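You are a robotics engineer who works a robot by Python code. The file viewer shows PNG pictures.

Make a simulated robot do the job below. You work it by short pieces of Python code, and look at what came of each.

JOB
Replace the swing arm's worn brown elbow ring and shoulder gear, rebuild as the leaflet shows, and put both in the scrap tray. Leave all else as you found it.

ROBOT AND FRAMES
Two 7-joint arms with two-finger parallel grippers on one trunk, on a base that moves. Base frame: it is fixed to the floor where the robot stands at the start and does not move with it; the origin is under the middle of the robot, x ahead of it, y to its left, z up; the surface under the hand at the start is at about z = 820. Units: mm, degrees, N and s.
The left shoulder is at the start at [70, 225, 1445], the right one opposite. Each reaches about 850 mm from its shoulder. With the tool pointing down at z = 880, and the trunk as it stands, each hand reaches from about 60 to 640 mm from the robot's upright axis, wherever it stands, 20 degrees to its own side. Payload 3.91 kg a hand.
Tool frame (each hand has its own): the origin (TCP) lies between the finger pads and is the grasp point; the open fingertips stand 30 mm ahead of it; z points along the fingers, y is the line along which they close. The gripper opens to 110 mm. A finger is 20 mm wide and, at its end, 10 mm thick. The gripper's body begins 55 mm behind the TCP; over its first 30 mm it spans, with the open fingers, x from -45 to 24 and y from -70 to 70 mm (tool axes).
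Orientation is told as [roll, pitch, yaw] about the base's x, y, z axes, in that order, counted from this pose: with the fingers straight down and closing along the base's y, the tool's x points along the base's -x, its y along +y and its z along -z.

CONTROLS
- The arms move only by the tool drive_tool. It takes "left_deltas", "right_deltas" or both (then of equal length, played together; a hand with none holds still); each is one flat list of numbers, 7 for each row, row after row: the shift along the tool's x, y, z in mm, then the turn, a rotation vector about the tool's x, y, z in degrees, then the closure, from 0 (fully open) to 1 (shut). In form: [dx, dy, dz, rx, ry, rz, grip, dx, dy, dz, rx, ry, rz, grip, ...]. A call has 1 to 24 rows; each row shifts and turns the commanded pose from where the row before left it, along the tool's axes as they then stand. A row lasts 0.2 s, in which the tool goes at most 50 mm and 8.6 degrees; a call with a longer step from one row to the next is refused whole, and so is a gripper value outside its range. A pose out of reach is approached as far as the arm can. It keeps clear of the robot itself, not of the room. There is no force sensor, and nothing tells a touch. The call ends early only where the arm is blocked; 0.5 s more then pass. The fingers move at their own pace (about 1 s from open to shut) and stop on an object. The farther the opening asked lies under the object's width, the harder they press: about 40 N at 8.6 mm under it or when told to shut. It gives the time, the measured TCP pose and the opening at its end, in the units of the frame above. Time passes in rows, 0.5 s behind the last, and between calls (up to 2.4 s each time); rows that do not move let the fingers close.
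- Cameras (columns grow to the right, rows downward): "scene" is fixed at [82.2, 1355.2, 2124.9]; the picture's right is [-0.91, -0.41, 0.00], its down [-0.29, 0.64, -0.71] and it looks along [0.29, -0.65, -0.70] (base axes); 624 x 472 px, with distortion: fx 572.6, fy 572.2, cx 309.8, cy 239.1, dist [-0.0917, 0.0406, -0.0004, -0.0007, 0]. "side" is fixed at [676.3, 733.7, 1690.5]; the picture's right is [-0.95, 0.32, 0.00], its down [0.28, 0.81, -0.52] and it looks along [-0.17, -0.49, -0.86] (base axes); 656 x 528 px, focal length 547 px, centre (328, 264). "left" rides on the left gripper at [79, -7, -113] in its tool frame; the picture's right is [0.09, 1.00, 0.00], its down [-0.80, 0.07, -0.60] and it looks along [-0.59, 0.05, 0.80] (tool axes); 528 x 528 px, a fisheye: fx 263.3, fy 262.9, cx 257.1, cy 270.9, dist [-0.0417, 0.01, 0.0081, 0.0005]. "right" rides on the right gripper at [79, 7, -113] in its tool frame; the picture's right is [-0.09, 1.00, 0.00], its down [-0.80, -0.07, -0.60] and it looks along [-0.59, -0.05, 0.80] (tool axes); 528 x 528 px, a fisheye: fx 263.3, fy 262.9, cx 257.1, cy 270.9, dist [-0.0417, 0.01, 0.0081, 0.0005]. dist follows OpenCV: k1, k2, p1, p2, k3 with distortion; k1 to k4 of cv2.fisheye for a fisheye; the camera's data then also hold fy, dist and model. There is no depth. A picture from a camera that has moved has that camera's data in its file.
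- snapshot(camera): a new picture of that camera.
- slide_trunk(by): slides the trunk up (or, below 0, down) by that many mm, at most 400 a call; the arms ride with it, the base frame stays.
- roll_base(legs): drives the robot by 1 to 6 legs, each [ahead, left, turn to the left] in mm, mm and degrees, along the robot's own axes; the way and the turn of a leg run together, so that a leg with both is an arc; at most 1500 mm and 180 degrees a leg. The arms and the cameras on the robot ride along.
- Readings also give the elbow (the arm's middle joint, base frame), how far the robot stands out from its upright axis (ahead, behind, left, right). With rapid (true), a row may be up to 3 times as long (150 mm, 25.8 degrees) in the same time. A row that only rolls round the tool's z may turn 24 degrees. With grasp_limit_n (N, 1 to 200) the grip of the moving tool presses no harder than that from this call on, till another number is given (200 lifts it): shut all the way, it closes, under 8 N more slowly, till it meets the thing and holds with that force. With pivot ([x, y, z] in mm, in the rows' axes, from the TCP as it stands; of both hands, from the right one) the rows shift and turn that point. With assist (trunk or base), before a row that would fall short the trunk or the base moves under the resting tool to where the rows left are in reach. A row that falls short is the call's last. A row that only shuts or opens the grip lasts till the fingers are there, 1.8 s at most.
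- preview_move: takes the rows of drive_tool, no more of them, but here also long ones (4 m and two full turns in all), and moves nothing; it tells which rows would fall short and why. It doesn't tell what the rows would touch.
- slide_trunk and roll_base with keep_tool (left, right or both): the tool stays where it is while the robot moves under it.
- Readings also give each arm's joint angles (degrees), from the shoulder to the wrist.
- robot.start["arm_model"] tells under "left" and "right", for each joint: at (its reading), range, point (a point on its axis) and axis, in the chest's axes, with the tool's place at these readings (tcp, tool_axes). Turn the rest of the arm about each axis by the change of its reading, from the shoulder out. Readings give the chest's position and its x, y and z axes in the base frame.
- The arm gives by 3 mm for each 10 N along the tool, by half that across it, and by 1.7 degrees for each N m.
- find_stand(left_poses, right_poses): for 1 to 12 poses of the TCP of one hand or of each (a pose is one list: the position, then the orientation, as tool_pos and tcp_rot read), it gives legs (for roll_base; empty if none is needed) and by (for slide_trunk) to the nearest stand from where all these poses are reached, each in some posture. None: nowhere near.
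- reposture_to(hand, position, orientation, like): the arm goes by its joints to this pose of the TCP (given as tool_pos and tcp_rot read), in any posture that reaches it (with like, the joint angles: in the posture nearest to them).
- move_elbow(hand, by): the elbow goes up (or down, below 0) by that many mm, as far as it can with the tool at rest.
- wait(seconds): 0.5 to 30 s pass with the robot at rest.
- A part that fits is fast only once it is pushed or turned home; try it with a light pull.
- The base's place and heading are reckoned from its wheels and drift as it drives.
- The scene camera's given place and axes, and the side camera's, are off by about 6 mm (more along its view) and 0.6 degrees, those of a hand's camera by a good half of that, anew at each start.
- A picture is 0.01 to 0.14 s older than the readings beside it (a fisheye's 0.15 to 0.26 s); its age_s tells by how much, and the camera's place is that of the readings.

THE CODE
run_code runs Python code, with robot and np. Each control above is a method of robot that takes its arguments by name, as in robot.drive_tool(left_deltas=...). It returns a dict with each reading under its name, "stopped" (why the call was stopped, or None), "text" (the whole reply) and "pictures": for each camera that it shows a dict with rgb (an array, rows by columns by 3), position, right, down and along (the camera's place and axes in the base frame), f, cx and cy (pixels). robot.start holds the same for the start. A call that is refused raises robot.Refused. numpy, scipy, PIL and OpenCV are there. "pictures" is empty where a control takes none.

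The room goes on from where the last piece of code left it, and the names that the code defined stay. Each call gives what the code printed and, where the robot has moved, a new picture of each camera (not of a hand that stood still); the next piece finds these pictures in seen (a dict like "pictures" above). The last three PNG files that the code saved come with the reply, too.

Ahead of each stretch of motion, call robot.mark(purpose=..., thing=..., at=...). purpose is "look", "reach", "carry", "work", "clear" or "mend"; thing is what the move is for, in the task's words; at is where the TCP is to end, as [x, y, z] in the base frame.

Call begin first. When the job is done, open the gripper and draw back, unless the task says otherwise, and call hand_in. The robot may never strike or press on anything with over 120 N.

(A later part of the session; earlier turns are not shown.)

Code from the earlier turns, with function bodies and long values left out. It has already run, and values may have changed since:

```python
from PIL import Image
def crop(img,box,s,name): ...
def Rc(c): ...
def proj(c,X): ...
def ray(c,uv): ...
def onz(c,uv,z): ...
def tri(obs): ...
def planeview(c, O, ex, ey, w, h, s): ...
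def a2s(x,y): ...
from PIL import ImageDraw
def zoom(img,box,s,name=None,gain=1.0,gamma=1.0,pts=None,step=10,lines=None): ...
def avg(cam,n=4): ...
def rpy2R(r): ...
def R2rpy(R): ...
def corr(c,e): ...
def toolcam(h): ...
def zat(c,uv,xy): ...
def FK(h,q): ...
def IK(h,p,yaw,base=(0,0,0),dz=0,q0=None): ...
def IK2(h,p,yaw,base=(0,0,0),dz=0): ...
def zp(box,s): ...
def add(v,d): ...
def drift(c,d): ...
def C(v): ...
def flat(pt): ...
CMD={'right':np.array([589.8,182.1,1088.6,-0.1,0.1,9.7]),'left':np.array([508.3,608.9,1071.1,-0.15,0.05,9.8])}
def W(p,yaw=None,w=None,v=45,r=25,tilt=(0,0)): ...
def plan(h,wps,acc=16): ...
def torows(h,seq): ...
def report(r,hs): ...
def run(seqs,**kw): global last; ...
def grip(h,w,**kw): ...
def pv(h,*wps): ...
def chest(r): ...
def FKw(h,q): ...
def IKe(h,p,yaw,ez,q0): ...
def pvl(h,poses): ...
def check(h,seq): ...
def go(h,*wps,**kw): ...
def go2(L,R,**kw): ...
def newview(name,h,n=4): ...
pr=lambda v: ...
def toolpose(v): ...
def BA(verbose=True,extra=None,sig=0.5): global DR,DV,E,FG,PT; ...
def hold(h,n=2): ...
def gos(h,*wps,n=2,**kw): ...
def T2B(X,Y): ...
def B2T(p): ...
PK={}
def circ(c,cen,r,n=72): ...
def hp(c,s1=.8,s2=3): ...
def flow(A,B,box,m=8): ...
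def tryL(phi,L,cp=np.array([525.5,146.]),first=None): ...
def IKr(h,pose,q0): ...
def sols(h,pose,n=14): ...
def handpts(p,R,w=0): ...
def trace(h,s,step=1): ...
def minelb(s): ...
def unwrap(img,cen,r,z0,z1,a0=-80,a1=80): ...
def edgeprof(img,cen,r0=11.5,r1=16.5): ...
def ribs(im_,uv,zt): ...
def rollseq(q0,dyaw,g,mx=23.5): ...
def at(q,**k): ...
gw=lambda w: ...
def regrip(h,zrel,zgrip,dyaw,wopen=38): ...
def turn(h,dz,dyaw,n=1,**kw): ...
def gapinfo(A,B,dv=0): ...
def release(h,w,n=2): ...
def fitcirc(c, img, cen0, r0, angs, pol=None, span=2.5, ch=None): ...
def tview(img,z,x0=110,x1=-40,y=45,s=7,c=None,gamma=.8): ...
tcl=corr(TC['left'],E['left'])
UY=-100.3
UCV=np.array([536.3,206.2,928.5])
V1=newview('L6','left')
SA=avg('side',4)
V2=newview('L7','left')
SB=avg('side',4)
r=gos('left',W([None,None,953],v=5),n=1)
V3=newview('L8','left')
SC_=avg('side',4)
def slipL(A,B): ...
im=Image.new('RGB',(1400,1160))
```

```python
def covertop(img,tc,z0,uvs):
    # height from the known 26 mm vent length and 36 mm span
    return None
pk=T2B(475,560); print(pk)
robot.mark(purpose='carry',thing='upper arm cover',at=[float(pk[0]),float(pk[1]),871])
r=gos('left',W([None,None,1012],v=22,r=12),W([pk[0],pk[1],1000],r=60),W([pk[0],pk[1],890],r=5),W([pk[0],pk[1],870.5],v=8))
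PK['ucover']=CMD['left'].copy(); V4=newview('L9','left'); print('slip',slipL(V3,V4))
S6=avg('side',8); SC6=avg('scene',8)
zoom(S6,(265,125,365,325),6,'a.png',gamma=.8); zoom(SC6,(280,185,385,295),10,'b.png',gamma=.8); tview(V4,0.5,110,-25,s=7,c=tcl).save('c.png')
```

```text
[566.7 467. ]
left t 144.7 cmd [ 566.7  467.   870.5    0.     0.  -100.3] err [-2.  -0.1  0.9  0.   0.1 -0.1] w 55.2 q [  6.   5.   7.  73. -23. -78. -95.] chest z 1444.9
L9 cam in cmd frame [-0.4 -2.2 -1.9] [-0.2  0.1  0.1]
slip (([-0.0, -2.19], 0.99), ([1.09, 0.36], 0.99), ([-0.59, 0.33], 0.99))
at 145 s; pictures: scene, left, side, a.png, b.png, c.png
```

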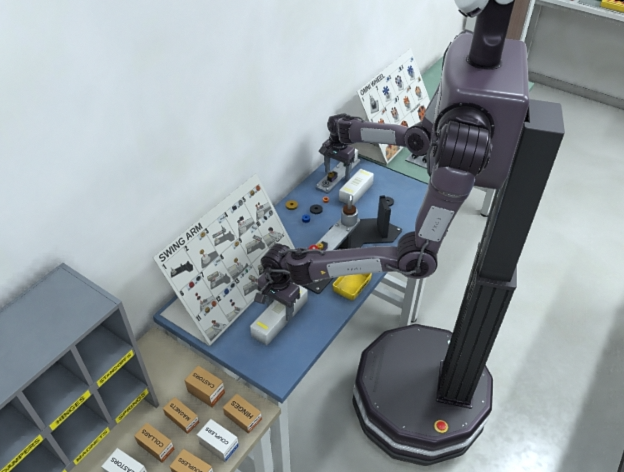

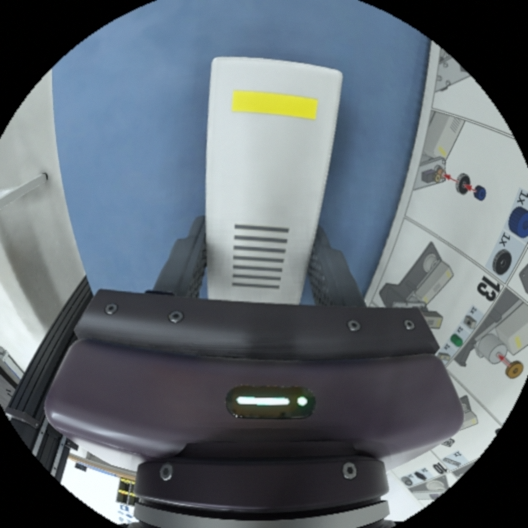

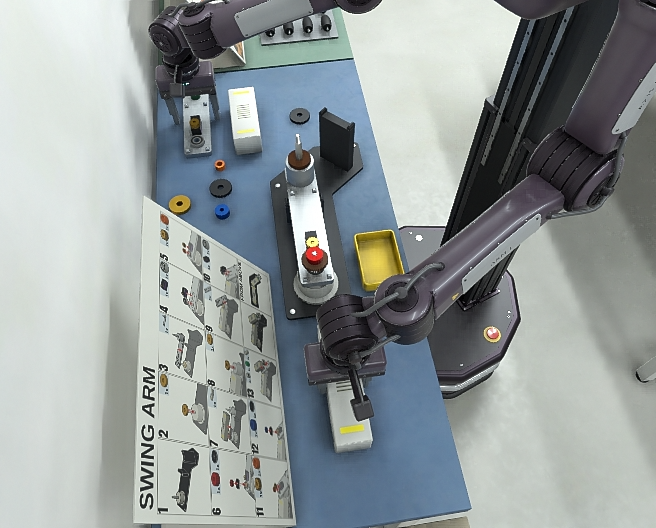

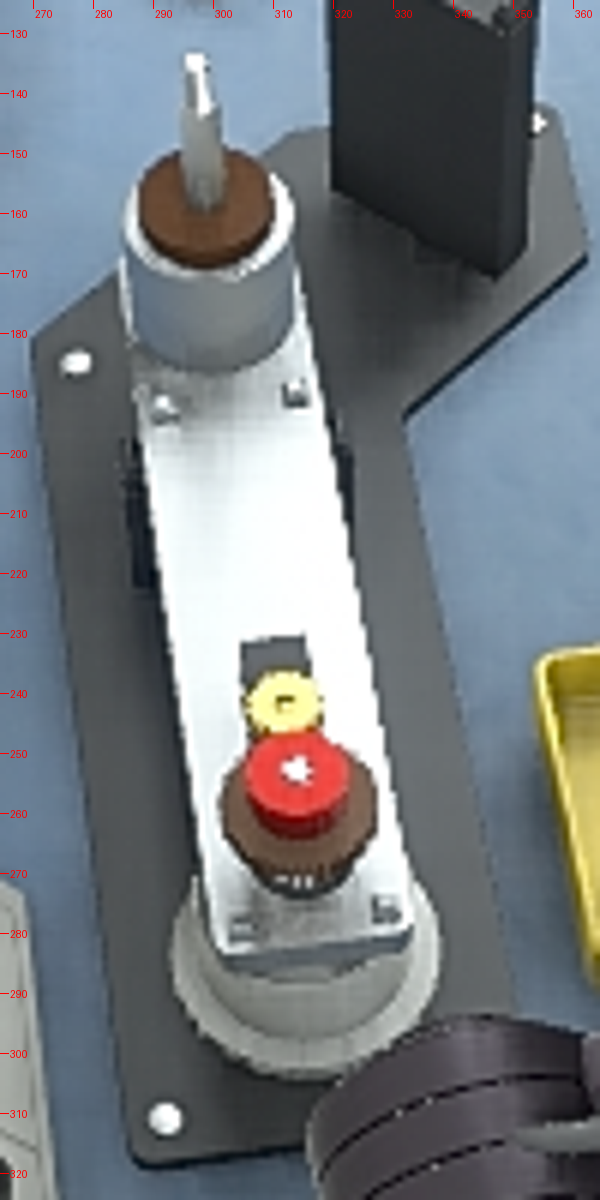

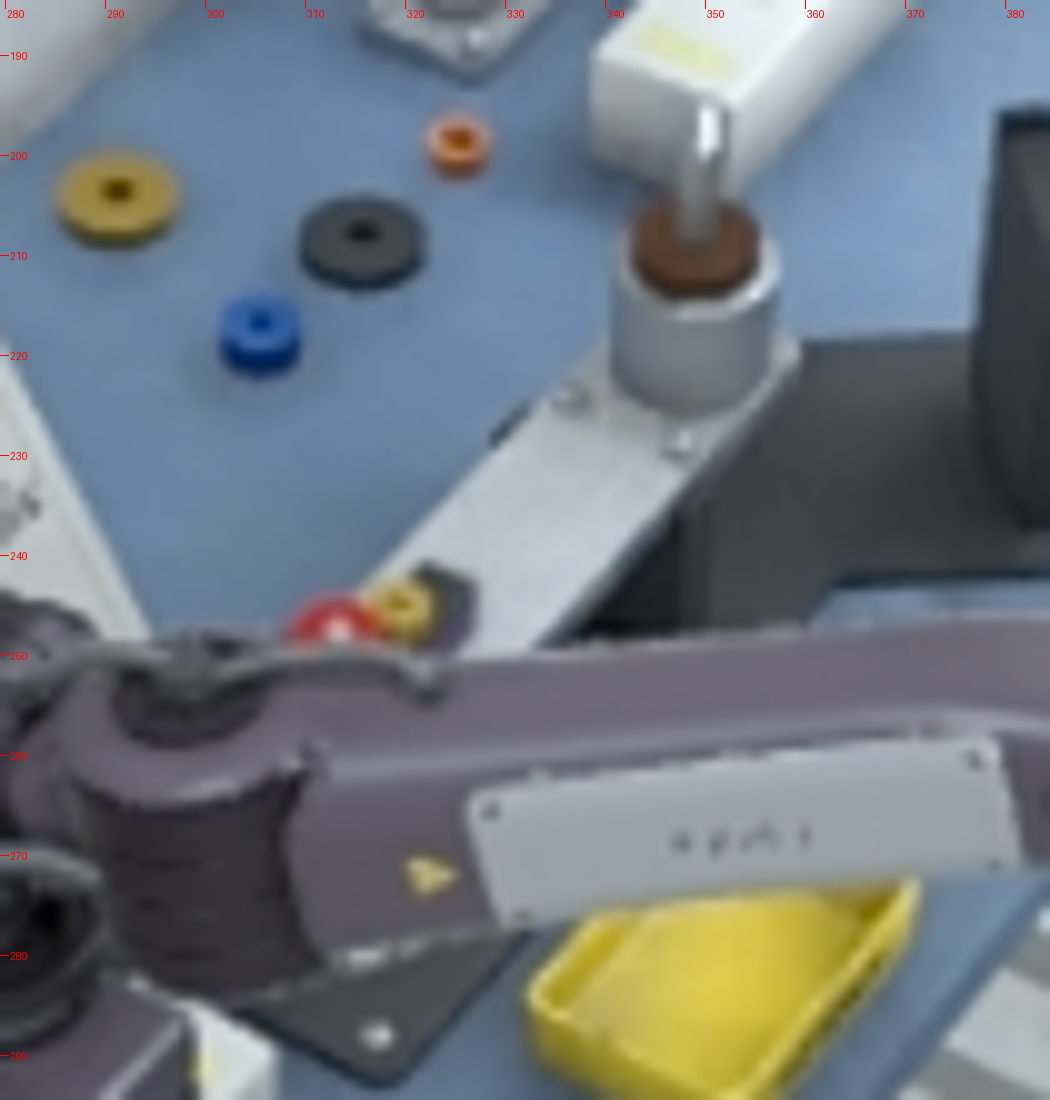

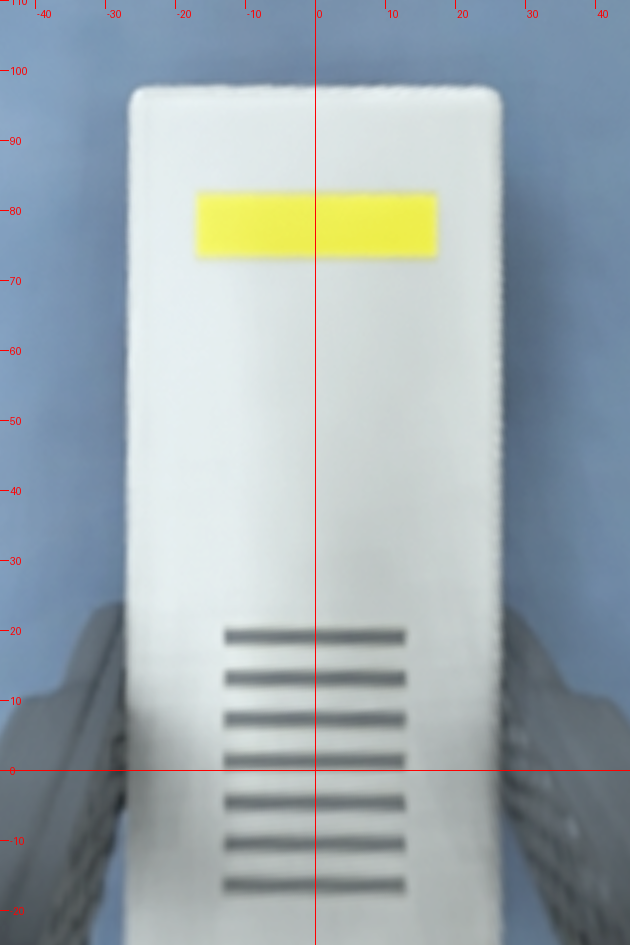

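```python
a=zp((265,125),6); b=zp((280,185),10)
print(tri([(C('sd0'),a(296,768)),(C('sc0'),b(338,630))]), tri([(C('sd0'),a(285,703)),(C('sc0'),b(400,603))]))
for z in (934,936): print(onz(C('sd0'),a(296,768),z))
SP=np.array([549.,273.5])
zoom(V4,(400,130,528,400),5,'a.png',gamma=.8).rotate(90,expand=True).save('a.png')
pre=[(566.7,467,930,-100),(SP[0],SP[1],985,-130),(SP[0],SP[1],954,-168)]
print(pvl('left',pre+[(SP[0],SP[1],954,y) for y in range(-176,-260,-8)]))
print(pvl('left',pre+[(SP[0],SP[1],958,y) for y in range(-148,260,20)]))
```

```text
(array([547.7, 271.1, 933.1]), [array([-0.,  0.]), array([-0.,  0.])]) (array([541.3, 240.3, 918.4]), [array([ 0. , -0.2]), array([-0.1,  0.1])])
[547.9 271.7 934. ]
[548.2 272.9 936. ]
every row is in reach
left hand would fall short: row 23, 24 (row 23: joint 5, 7 at its end (1 is at the shoulder); short by 1.0 mm and 6.0 degrees; another posture of the arm reaches the last pose; with assist the robot looks for a place from which the rows are in reach)
at 145 s; pictures: scene, side, a.png
```

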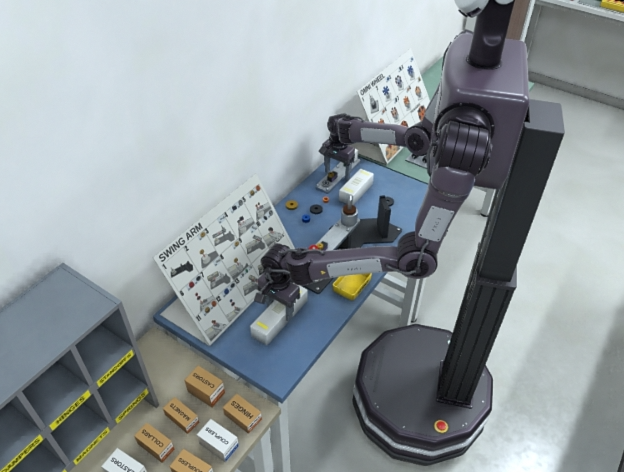

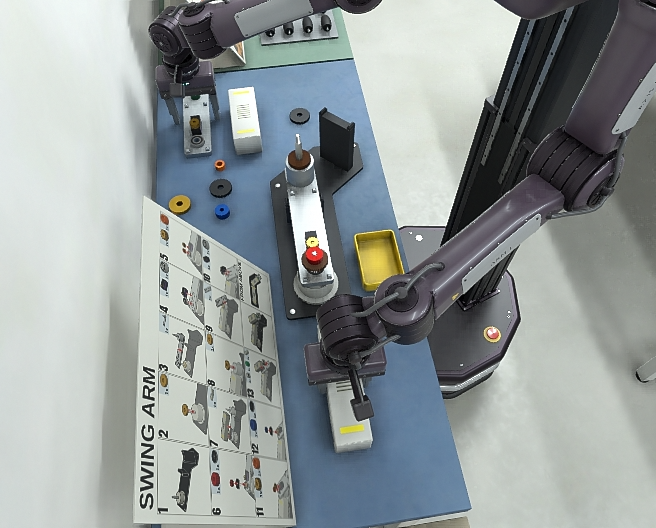

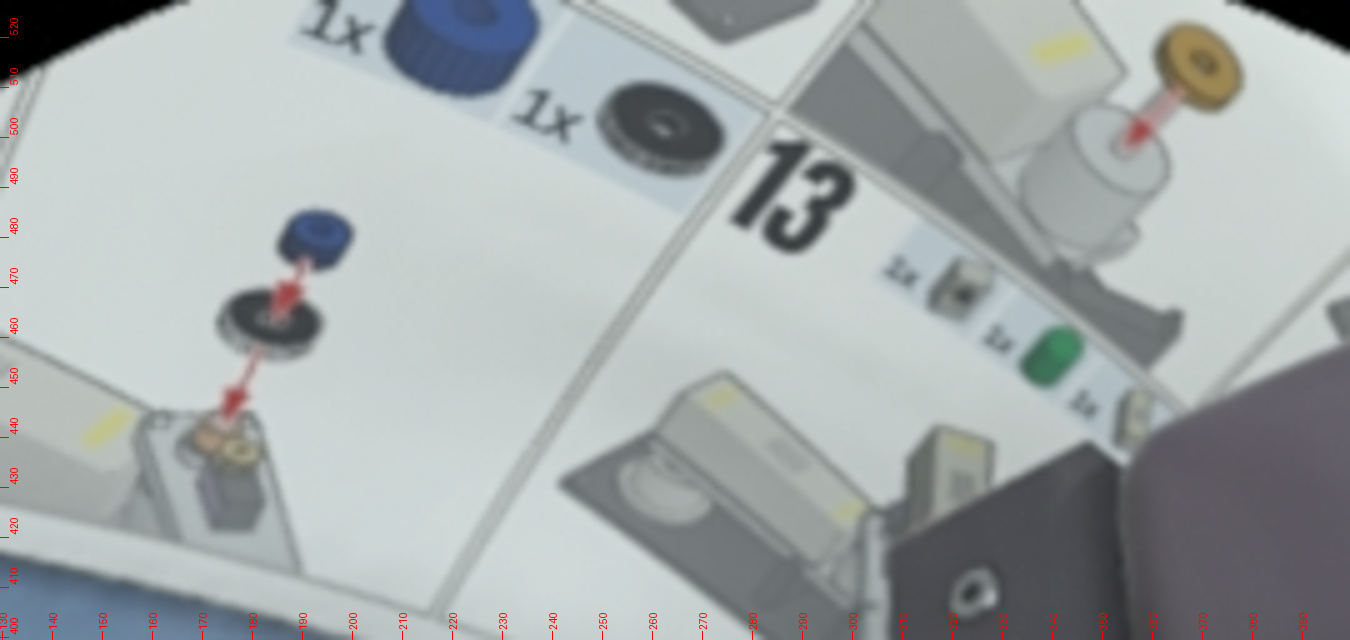

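```python
robot.mark(purpose='clear',thing='upper arm cover',at=[566.7,467,910])
q=at(CMD['left'],z=872); r=run({'left':[(q,1.),(q,gw(78)),(q,gw(78))]}); PK['ucover']=CMD['left'].copy(); V5=newview('L10','left')
SP=np.array([548.8,272.6]); SY=-213.
robot.mark(purpose='reach',thing='red thumb nut on the shoulder',at=[548.8,272.6,954])
r=gos('left',W([None,None,925],r=12),W([562,420,990],-135,w=46,r=50),W([SP[0],SP[1],990],-208,r=10),W([SP[0],SP[1],974],SY,v=14))
X0=newview('L11','left')
zoom(X0,(200,160,320,290),8,'a.png',gamma=.7); tview(X0,974-934,40,-40,y=45,s=10,c=tcl).save('b.png')
```

```text
left t 146.6 cmd [ 566.7  467.   872.     0.     0.  -100.3] err [-1.1 -1.7  0.7 -0.1  0.1 -0.2] w 78.6 q [  6.   5.   6.  73. -23. -78. -95.] chest z 1444.8
L10 cam in cmd frame [-3.3 -1.4 -0.4] [-0.1  0.1  0.1]
left t 151.3 cmd [ 548.8  272.6  974.     0.     0.  -213. ] err [-0.3 -2.7  0.  -0.2 -0.1  0.2] w 46.6 q [   1.   -7.   -7.   93.  -53.  -99. -162.] chest z 1444.7
L11 cam in cmd frame [0.8 1.4 0.1] [0.2 0.1 0.5]
at 151 s; pictures: scene, left, side, a.png, b.png
```

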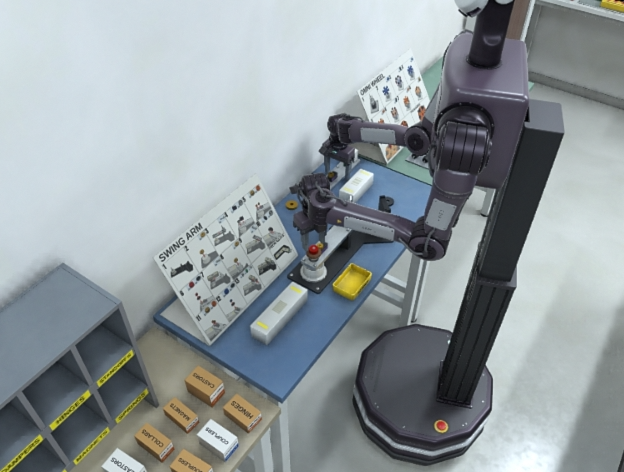

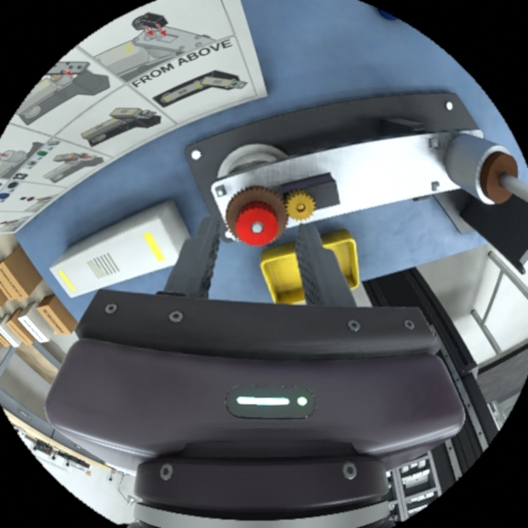

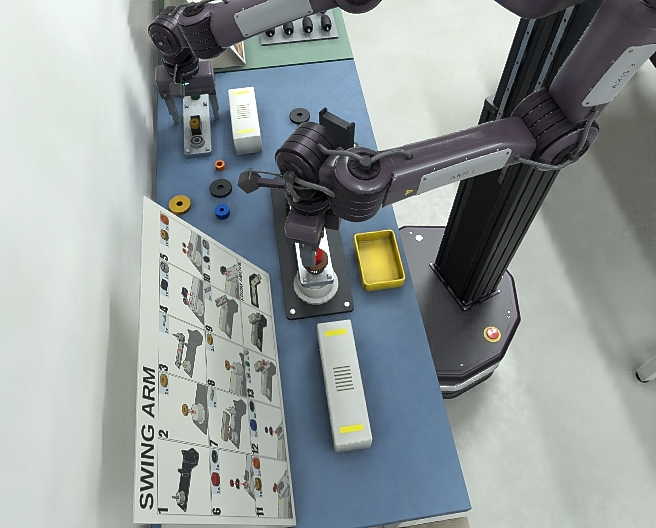

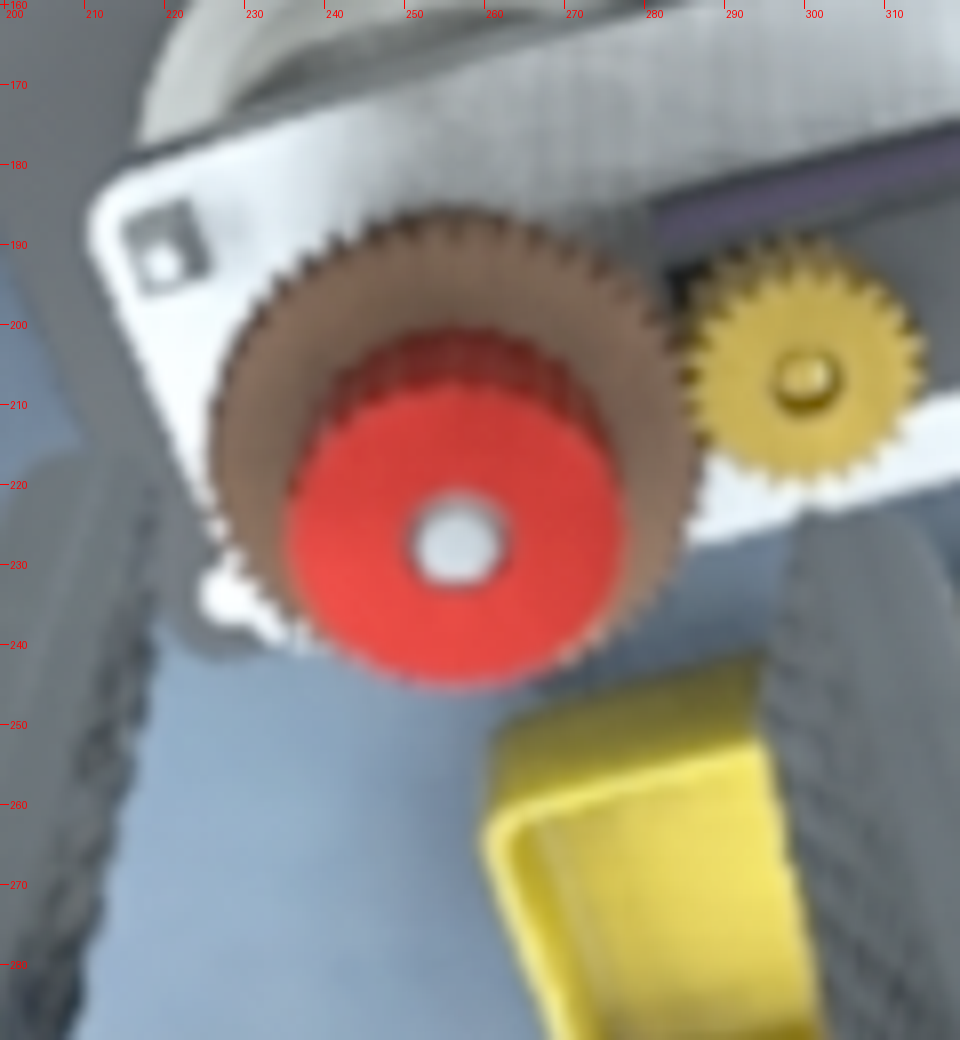

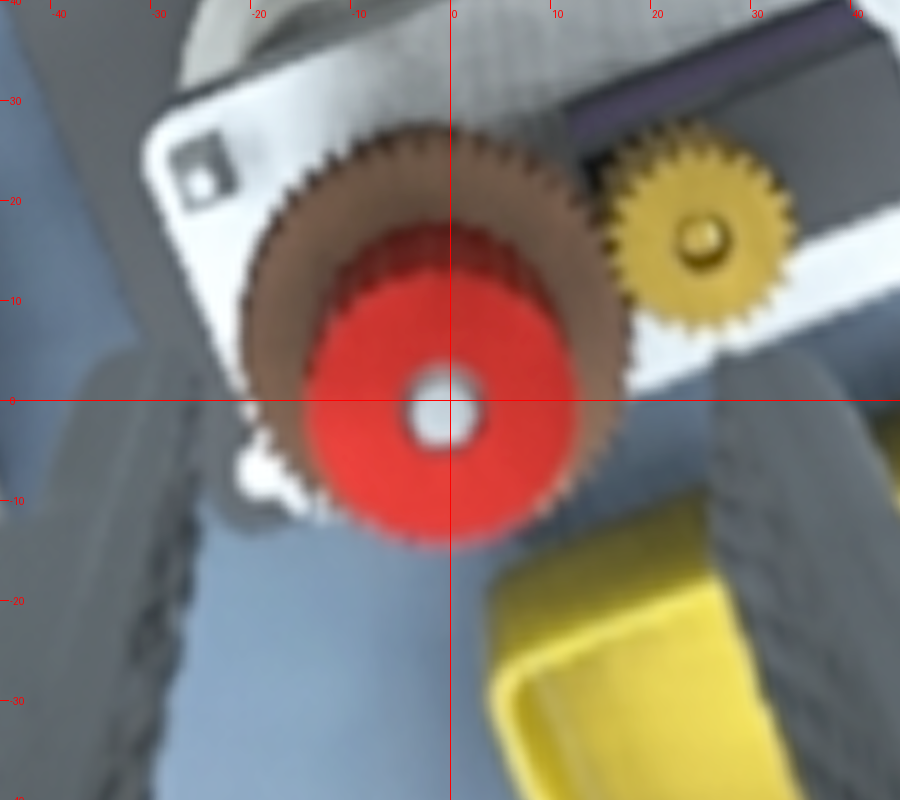

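```python
SP=np.array([548.4,273.8])
r=go('left',W([SP[0],SP[1],954.5],SY,w=40,v=12))
r=grip('left',0); X1=newview('L12','left')
robot.mark(purpose='work',thing='red thumb nut on the shoulder',at=[548.4,273.8,956])
r=turn('left',1.5,405,n=2); X2=newview('L13','left')
im=Image.new('RGB',(1440,900)); im.paste(zoom(X1,(200,150,320,300),6,gamma=.7),(0,0)); im.paste(zoom(X2,(200,150,320,300),6,gamma=.7),(720,0)); im.save('a.png')
print(flow(X1,X2,(240,210,272,255)))
```

```text
left t 152.4 cmd [ 548.4  273.8  954.5    0.     0.  -213. ] err [-0.8 -1.2  0.4 -0.2 -0.4  0.2] w 40.4 q [   2.   -4.   -8.   90.  -58.  -95. -156.] chest z 1444.5
left t 153.1 cmd [ 548.4  273.8  954.5    0.     0.  -213. ] err [-0.8 -0.9 -0.1  0.1  0.   0.1] w 25.1 q [   2.   -4.   -8.   90.  -58.  -95. -156.] chest z 1444.5
L12 cam in cmd frame [-1.6  1.1 -0.2] [-0.  -0.3  0.3]
left t 157.6 cmd [548.4 273.8 956.    0.    0.  192. ] err [-2.  -1.3  1.2  0.1 -0.2  0.4] w 25.1 q [  8.   2. -38.  87.  70. -96. 150.] chest z 1443.5
L13 cam in cmd frame [-2.  -0.2 -0.7] [ 0.1 -0.3  0.3]
([-0.1, -0.87], 0.83)
at 158 s; pictures: scene, left, side, a.png
```

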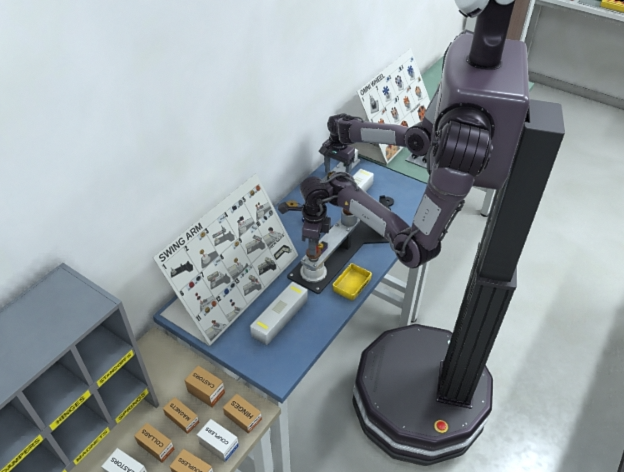

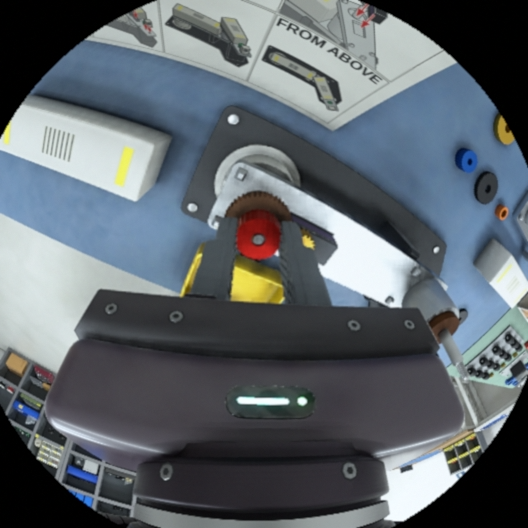

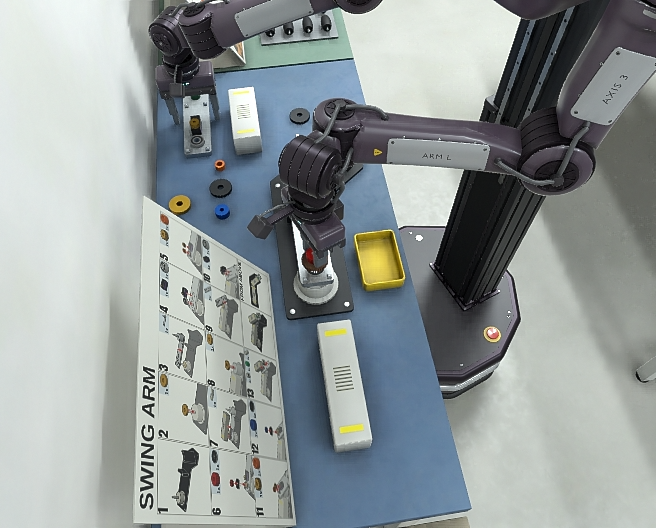

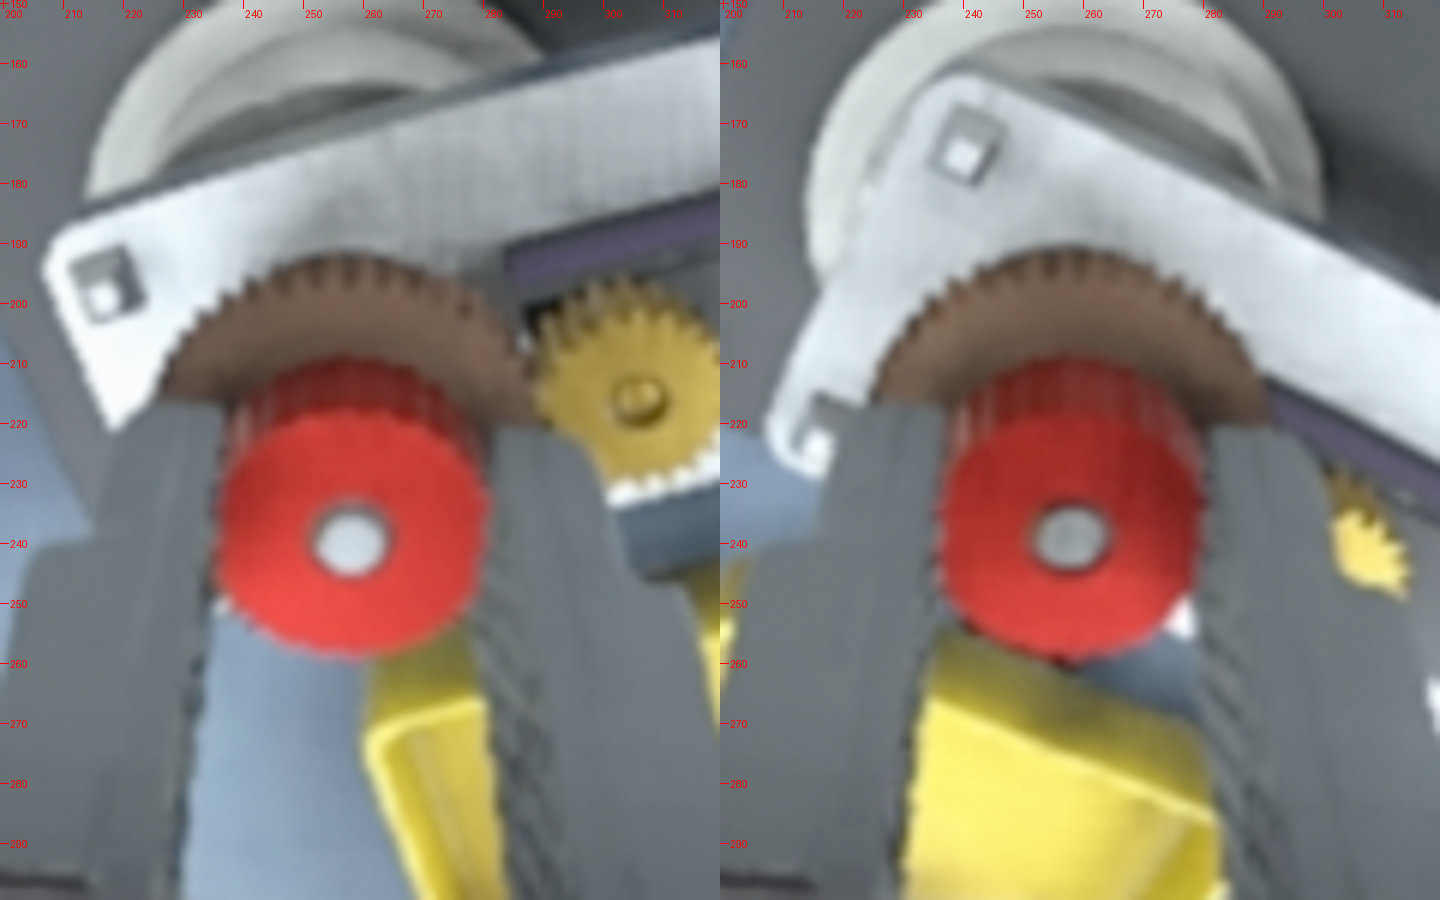

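```python
a=avg('side',3); b=avg('scene',3); l=avg('left',3)
Image.fromarray(a['rgb']).resize((1312,1056),Image.BICUBIC).save('side.png')
Image.fromarray(b['rgb']).resize((1248,944),Image.BICUBIC).save('scene.png')
Image.fromarray(l['rgb']).resize((1056,1056),Image.BICUBIC).save('left.png')
```

```text
at 158 s; pictures: side.png, scene.png, left.png
```

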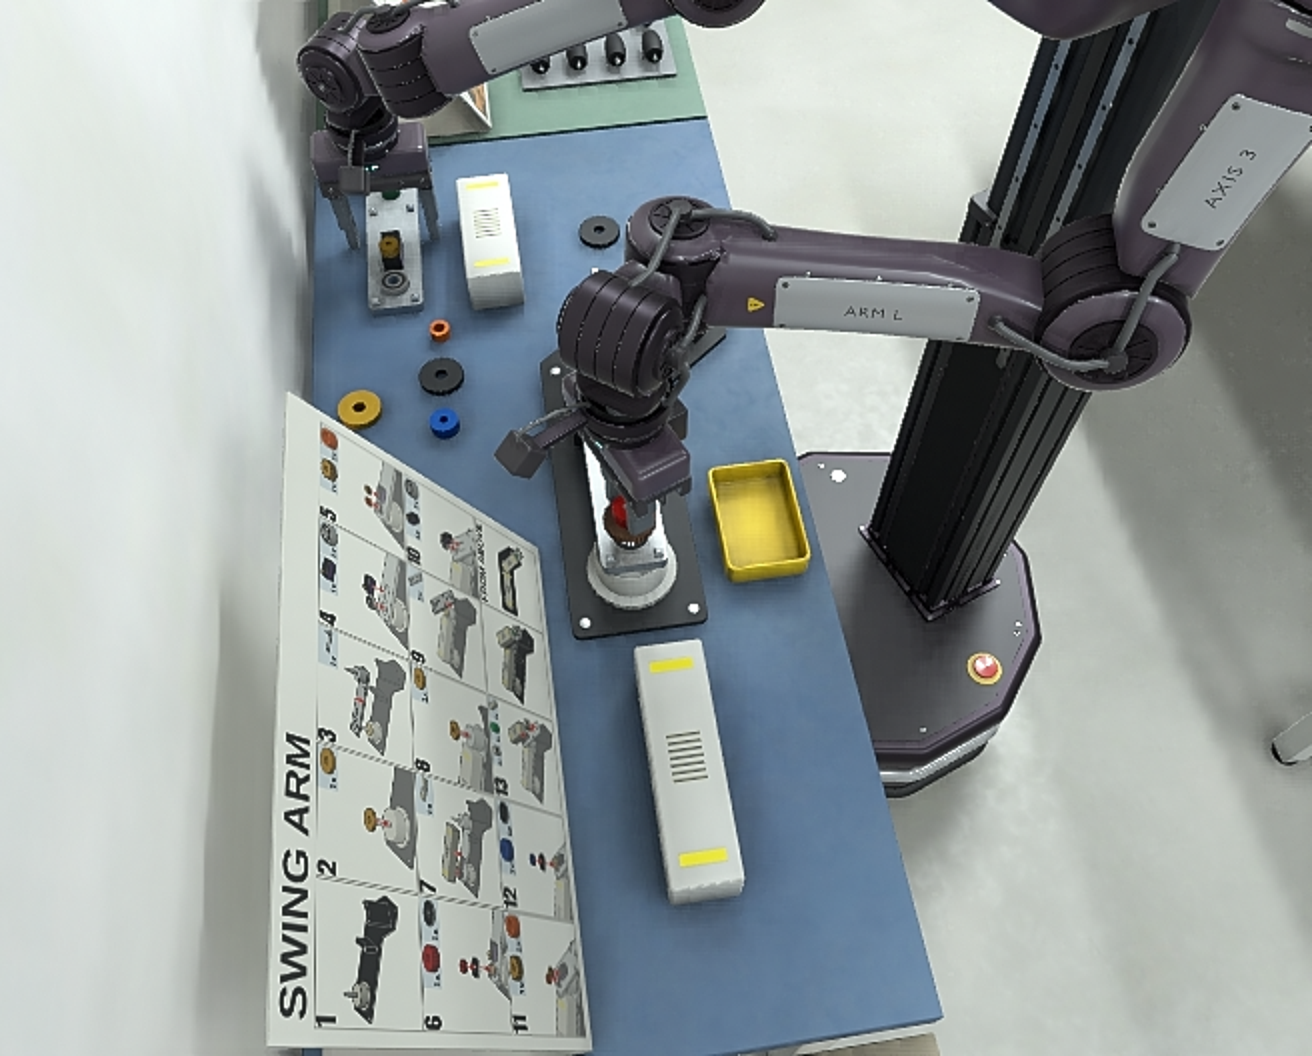

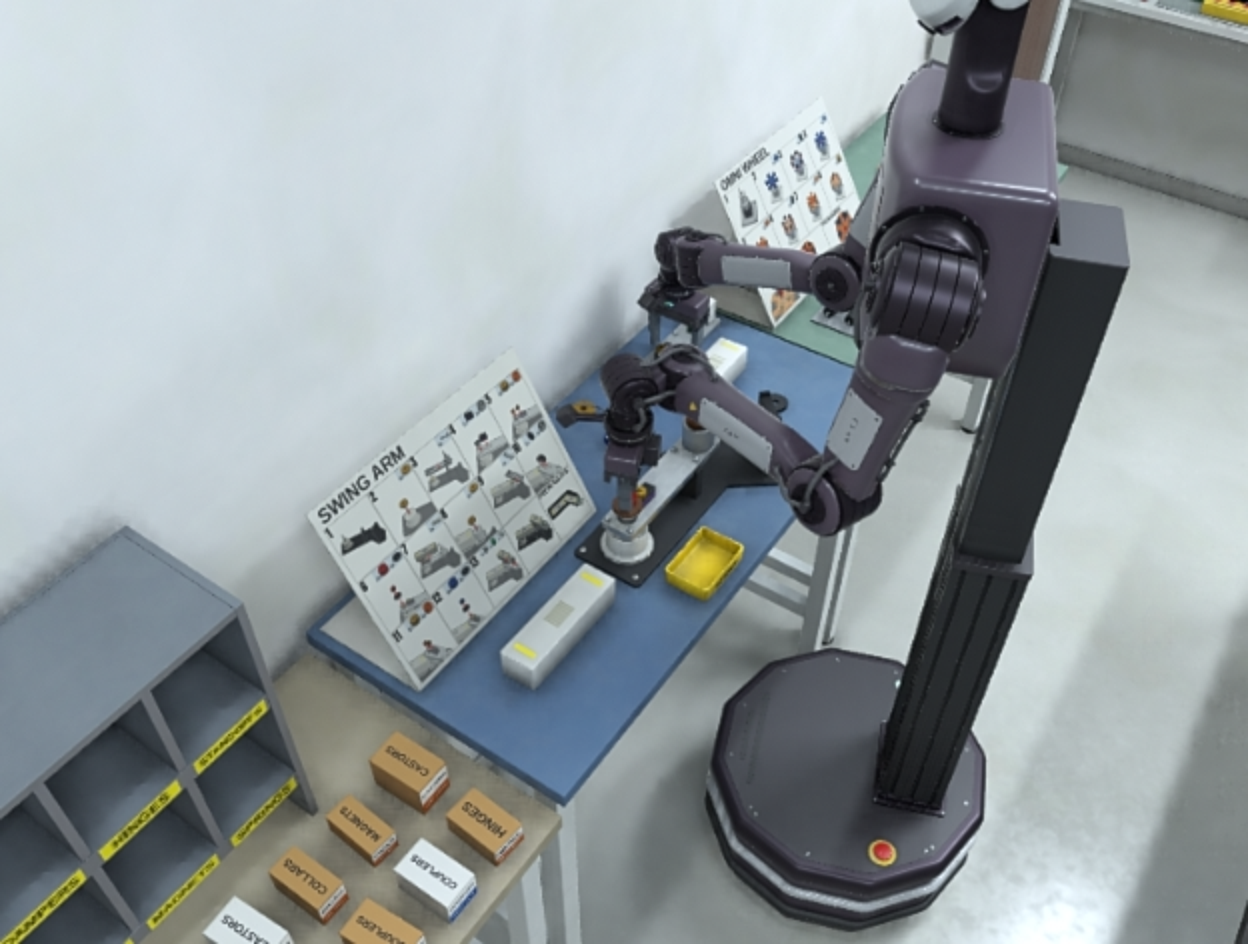

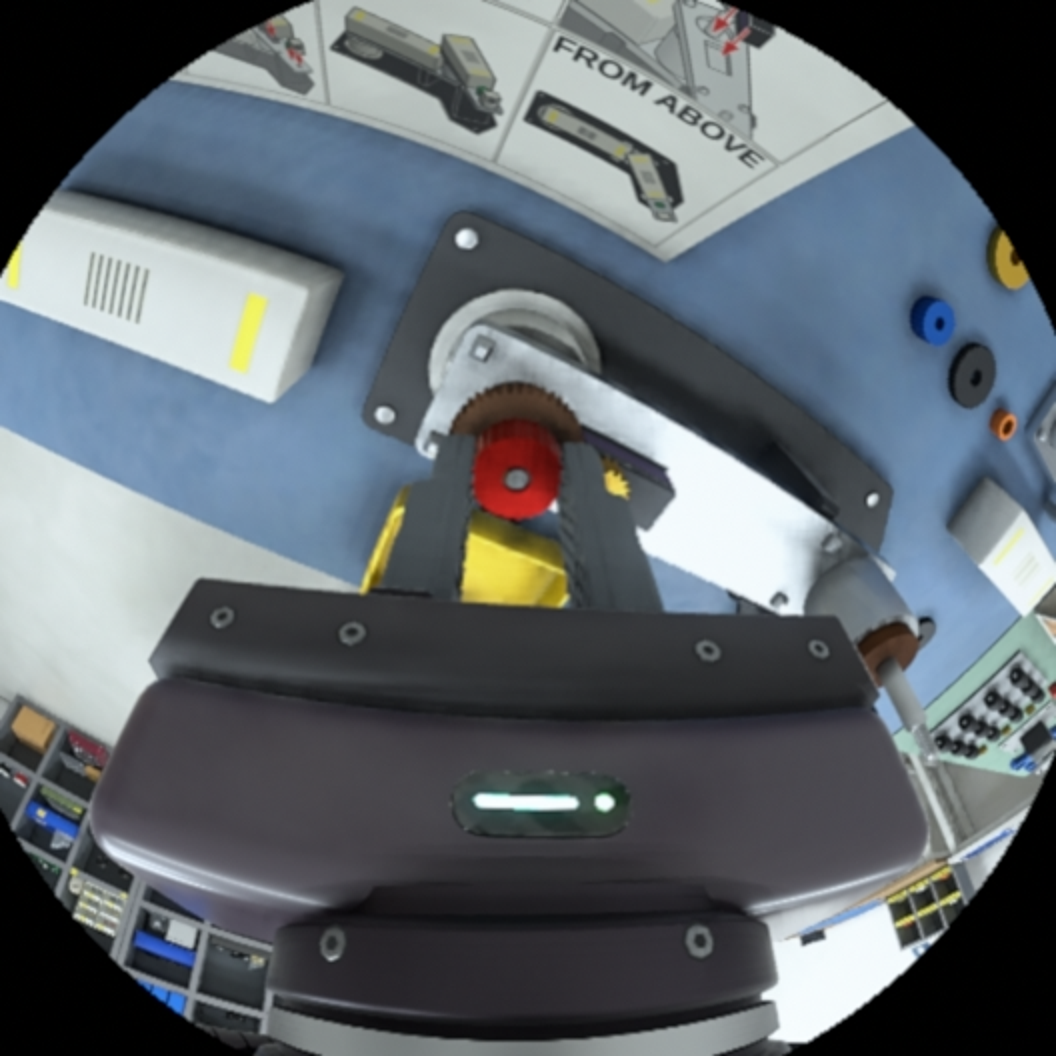

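```python
robot.mark(purpose='work',thing='red nut (unscrew)',at=[548.4,273.8,959.6])
regrip('left',956.0,956.0,-405)
turn('left',1.8,405,n=1)
regrip('left',957.8,957.8,-405)
turn('left',1.8,405,n=2)
X3=newview('X3','left')
zoom(X3,(200,160,330,290),7,'x3.png')
```

```text
left t 163.3 cmd [ 548.4  273.8  956.     0.     0.  -213. ] err [ 0.2 -2.   1.5  0.1  0.  -0.1] w 25.1 q [   5.   -6.   -5.   87.  -71.  -96. -146.] chest z 1444.3
left t 167.9 cmd [548.4 273.8 957.8   0.    0.  192. ] err [ 0.1 -1.  -0.5  0.   0.   0.2] w 25.1 q [  8.   2. -39.  87.  72. -97. 149.] chest z 1444.3
left t 173.6 cmd [ 548.4  273.8  957.8    0.     0.  -213. ] err [-0.8 -1.8  2.3 -0.2 -0.3  0.1] w 25.0 q [   5.   -7.   -5.   87.  -71.  -97. -146.] chest z 1444.7
left t 178.1 cmd [548.4 273.8 959.6   0.    0.  192. ] err [ 0.5 -2.2  0.4  0.   0.   0.1] w 24.8 q [  8.   2. -38.  88.  70. -97. 151.] chest z 1445.0
X3 cam in cmd frame [-1.6  1.3 -0.7] [-0.  -0.1  0.2]
at 178 s; pictures: scene, left, side, x3.png
```

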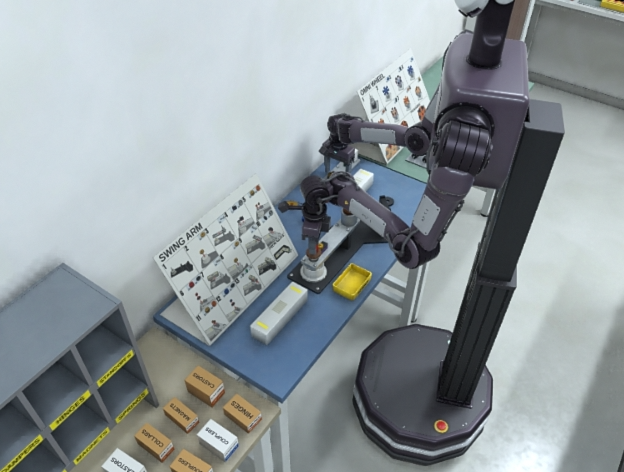

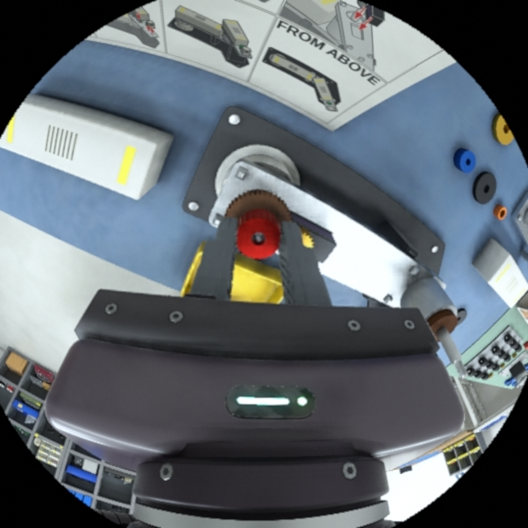

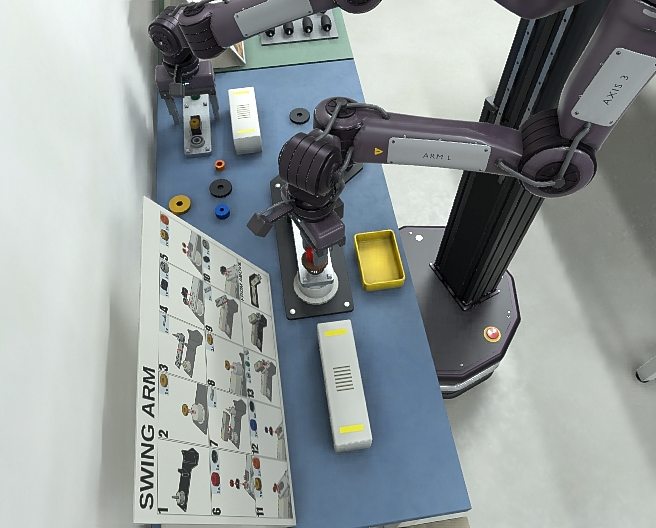

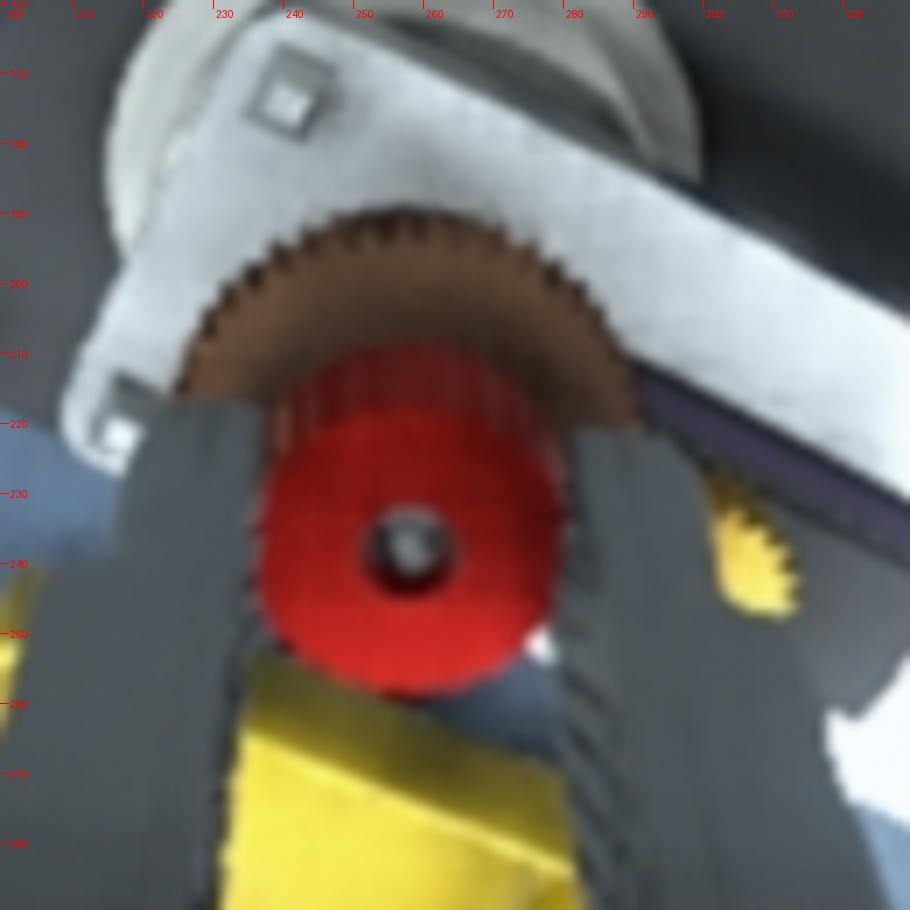

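```python
robot.mark(purpose='work',thing='red nut (unscrew)',at=[548.4,273.8,965])
regrip('left',959.6,959.6,-405)
turn('left',2.0,405,n=2)
X4=newview('X4','left')
gos('left',W((None,None,965),v=8),n=2)
X5=newview('X5','left')
print(flow(X4,X5,(215,160,300,205)),flow(X4,X5,(240,215,276,255)))
im=Image.new('RGB',(1300,650)); im.paste(zoom(X4,(200,160,330,290),5),(0,0)); im.paste(zoom(X5,(200,160,330,290),5),(650,0)); im.save('x5.png')
```

```text
left t 183.8 cmd [ 548.4  273.8  959.6    0.     0.  -213. ] err [-0.9 -2.9  1.2 -0.2 -0.3 -0.3] w 24.9 q [   4.   -7.   -5.   88.  -71.  -97. -147.] chest z 1444.6
left t 188.4 cmd [548.4 273.8 961.6   0.    0.  192. ] err [ 0.  -3.  -0.1 -0.5 -0.3  0. ] w 24.9 q [  8.   3. -40.  88.  70. -98. 151.] chest z 1444.5
X4 cam in cmd frame [-0.4  2.7  0.6] [0.1 0.3 0.3]
left t 189.5 cmd [548.4 273.8 965.    0.    0.  192. ] err [-0.9 -2.5  0.2 -0.4 -0.2 -0.1] w 24.9 q [  9.   4. -41.  88.  70. -99. 152.] chest z 1444.5
X5 cam in cmd frame [-0.9  1.6 -0.6] [0.2 0.5 0.1]
([-0.03, -0.8], 0.94) ([0.3, -0.08], 0.71)
at 190 s; pictures: scene, left, side, x5.png
```

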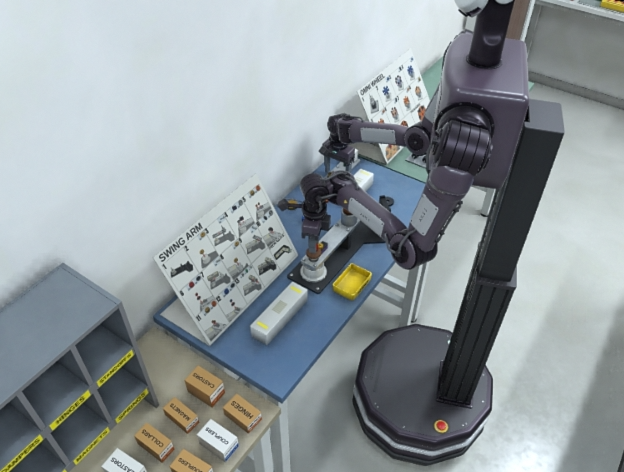

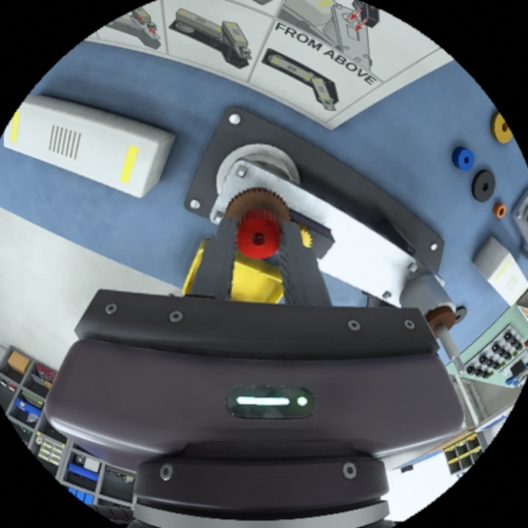

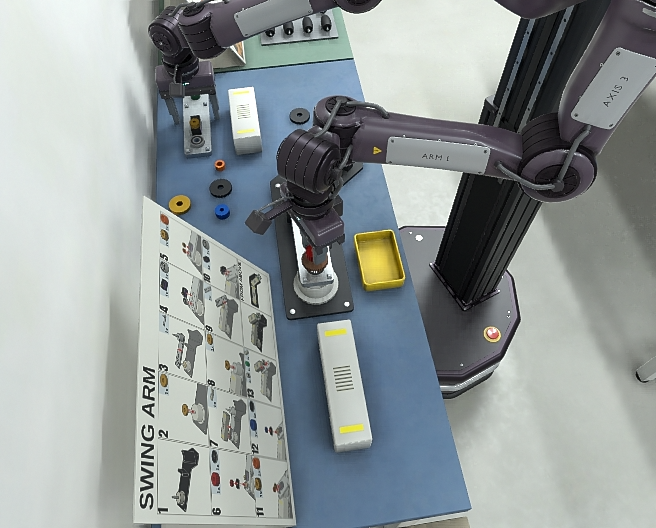

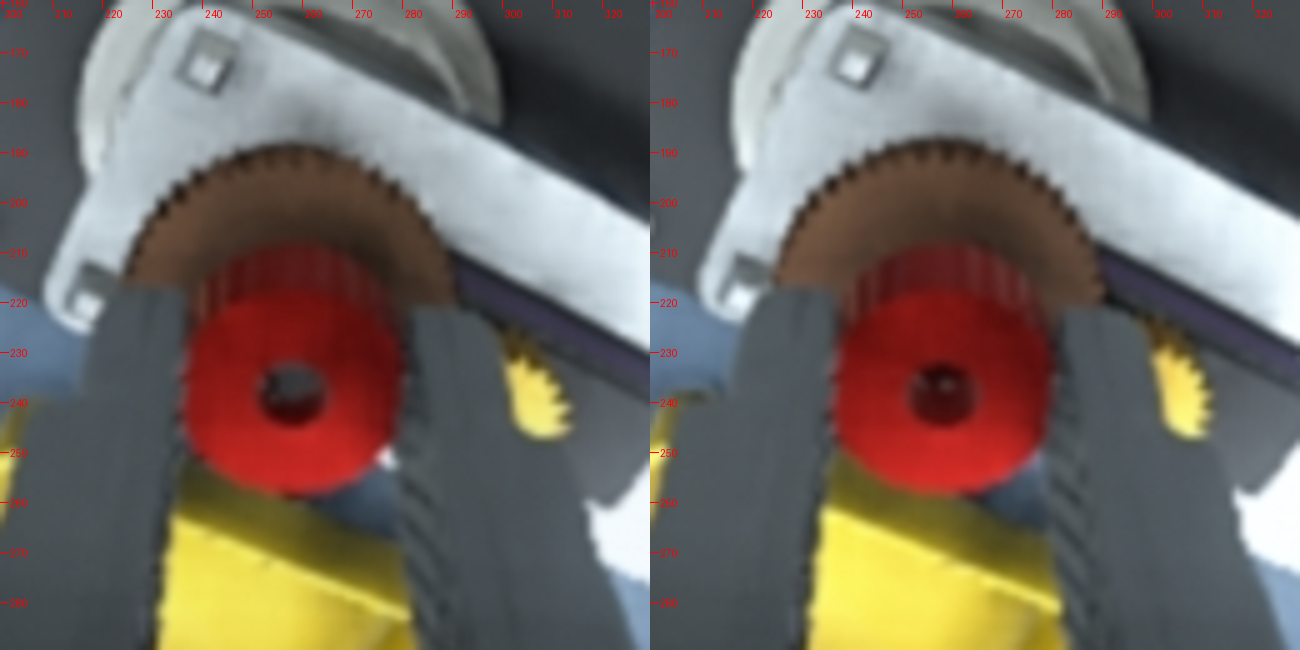

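```python
cs=C('sd0'); S7=avg('side',4); cs=dict(cs); cs['rgb']=S7['rgb']
ex=np.append(T2B(1,0),0); ey=np.append(T2B(0,1),0)
tc_=B2T((425,263)); print(tc_)
def tplane(c,X0,Y0,z,w,h,s=6,gamma=1):
    O=np.append(T2B(X0,Y0),z); a=planeview(c,O,ex,-ey,w,h,s); im=Image.fromarray(((a/255.)**gamma*255).astype(np.uint8)); d=ImageDraw.Draw(im)
    for x in range(int(np.ceil(X0/10))*10,int(X0+w),10): d.line([((x-X0)*s,0),((x-X0)*s,8)],fill=(255,0,0)); d.text(((x-X0)*s+2,8),str(x),fill=(255,0,0))
    for y in range(int(Y0//10)*10,int(Y0-h),-10): d.line([(0,(Y0-y)*s),(8,(Y0-y)*s)],fill=(255,0,0)); d.text((10,(Y0-y)*s-5),str(y),fill=(255,0,0))
    return im
im=Image.new('RGB',(1300,800)); im.paste(tplane(cs,310,410,845,130,160,5),(0,0)); im.paste(tplane(cs,310,410,822,130,160,5),(650,0)); im.save('tray.png')
print(pvl('right',[(664,-205.8,960,-100),(513.4,76.4,1040,-100),(513.4,76.4,970,-100),(513.4,76.4,1040,-100),(425,240,930,-100),(421,240,856,-100),(425,240,930,-100),(548,272,990,-100),(548,272,944,-100),(548,272,990,-100),(430,287,930,-100),(430,287,856,-100),(430,287,1050,-100),(448,-145,1000,-100),(448,-145,852,-100)]))
print(pvl('left',[(548.4,273.8,990,192),(540,510,1000,192)]))
```

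```text
[371.7 334.1]
right hand would fall short: row 5, 6, 7, 8, 9, 10, 11, 12, 13, 14, 15 (row 5: the arm would meet the other arm; short by 194.0 mm and 0.0 degrees; another posture of the arm reaches the last pose; with assist the robot looks for a place from which the rows are in reach)
every row is in reach
at 190 s; pictures: scene, side, tray.png
```

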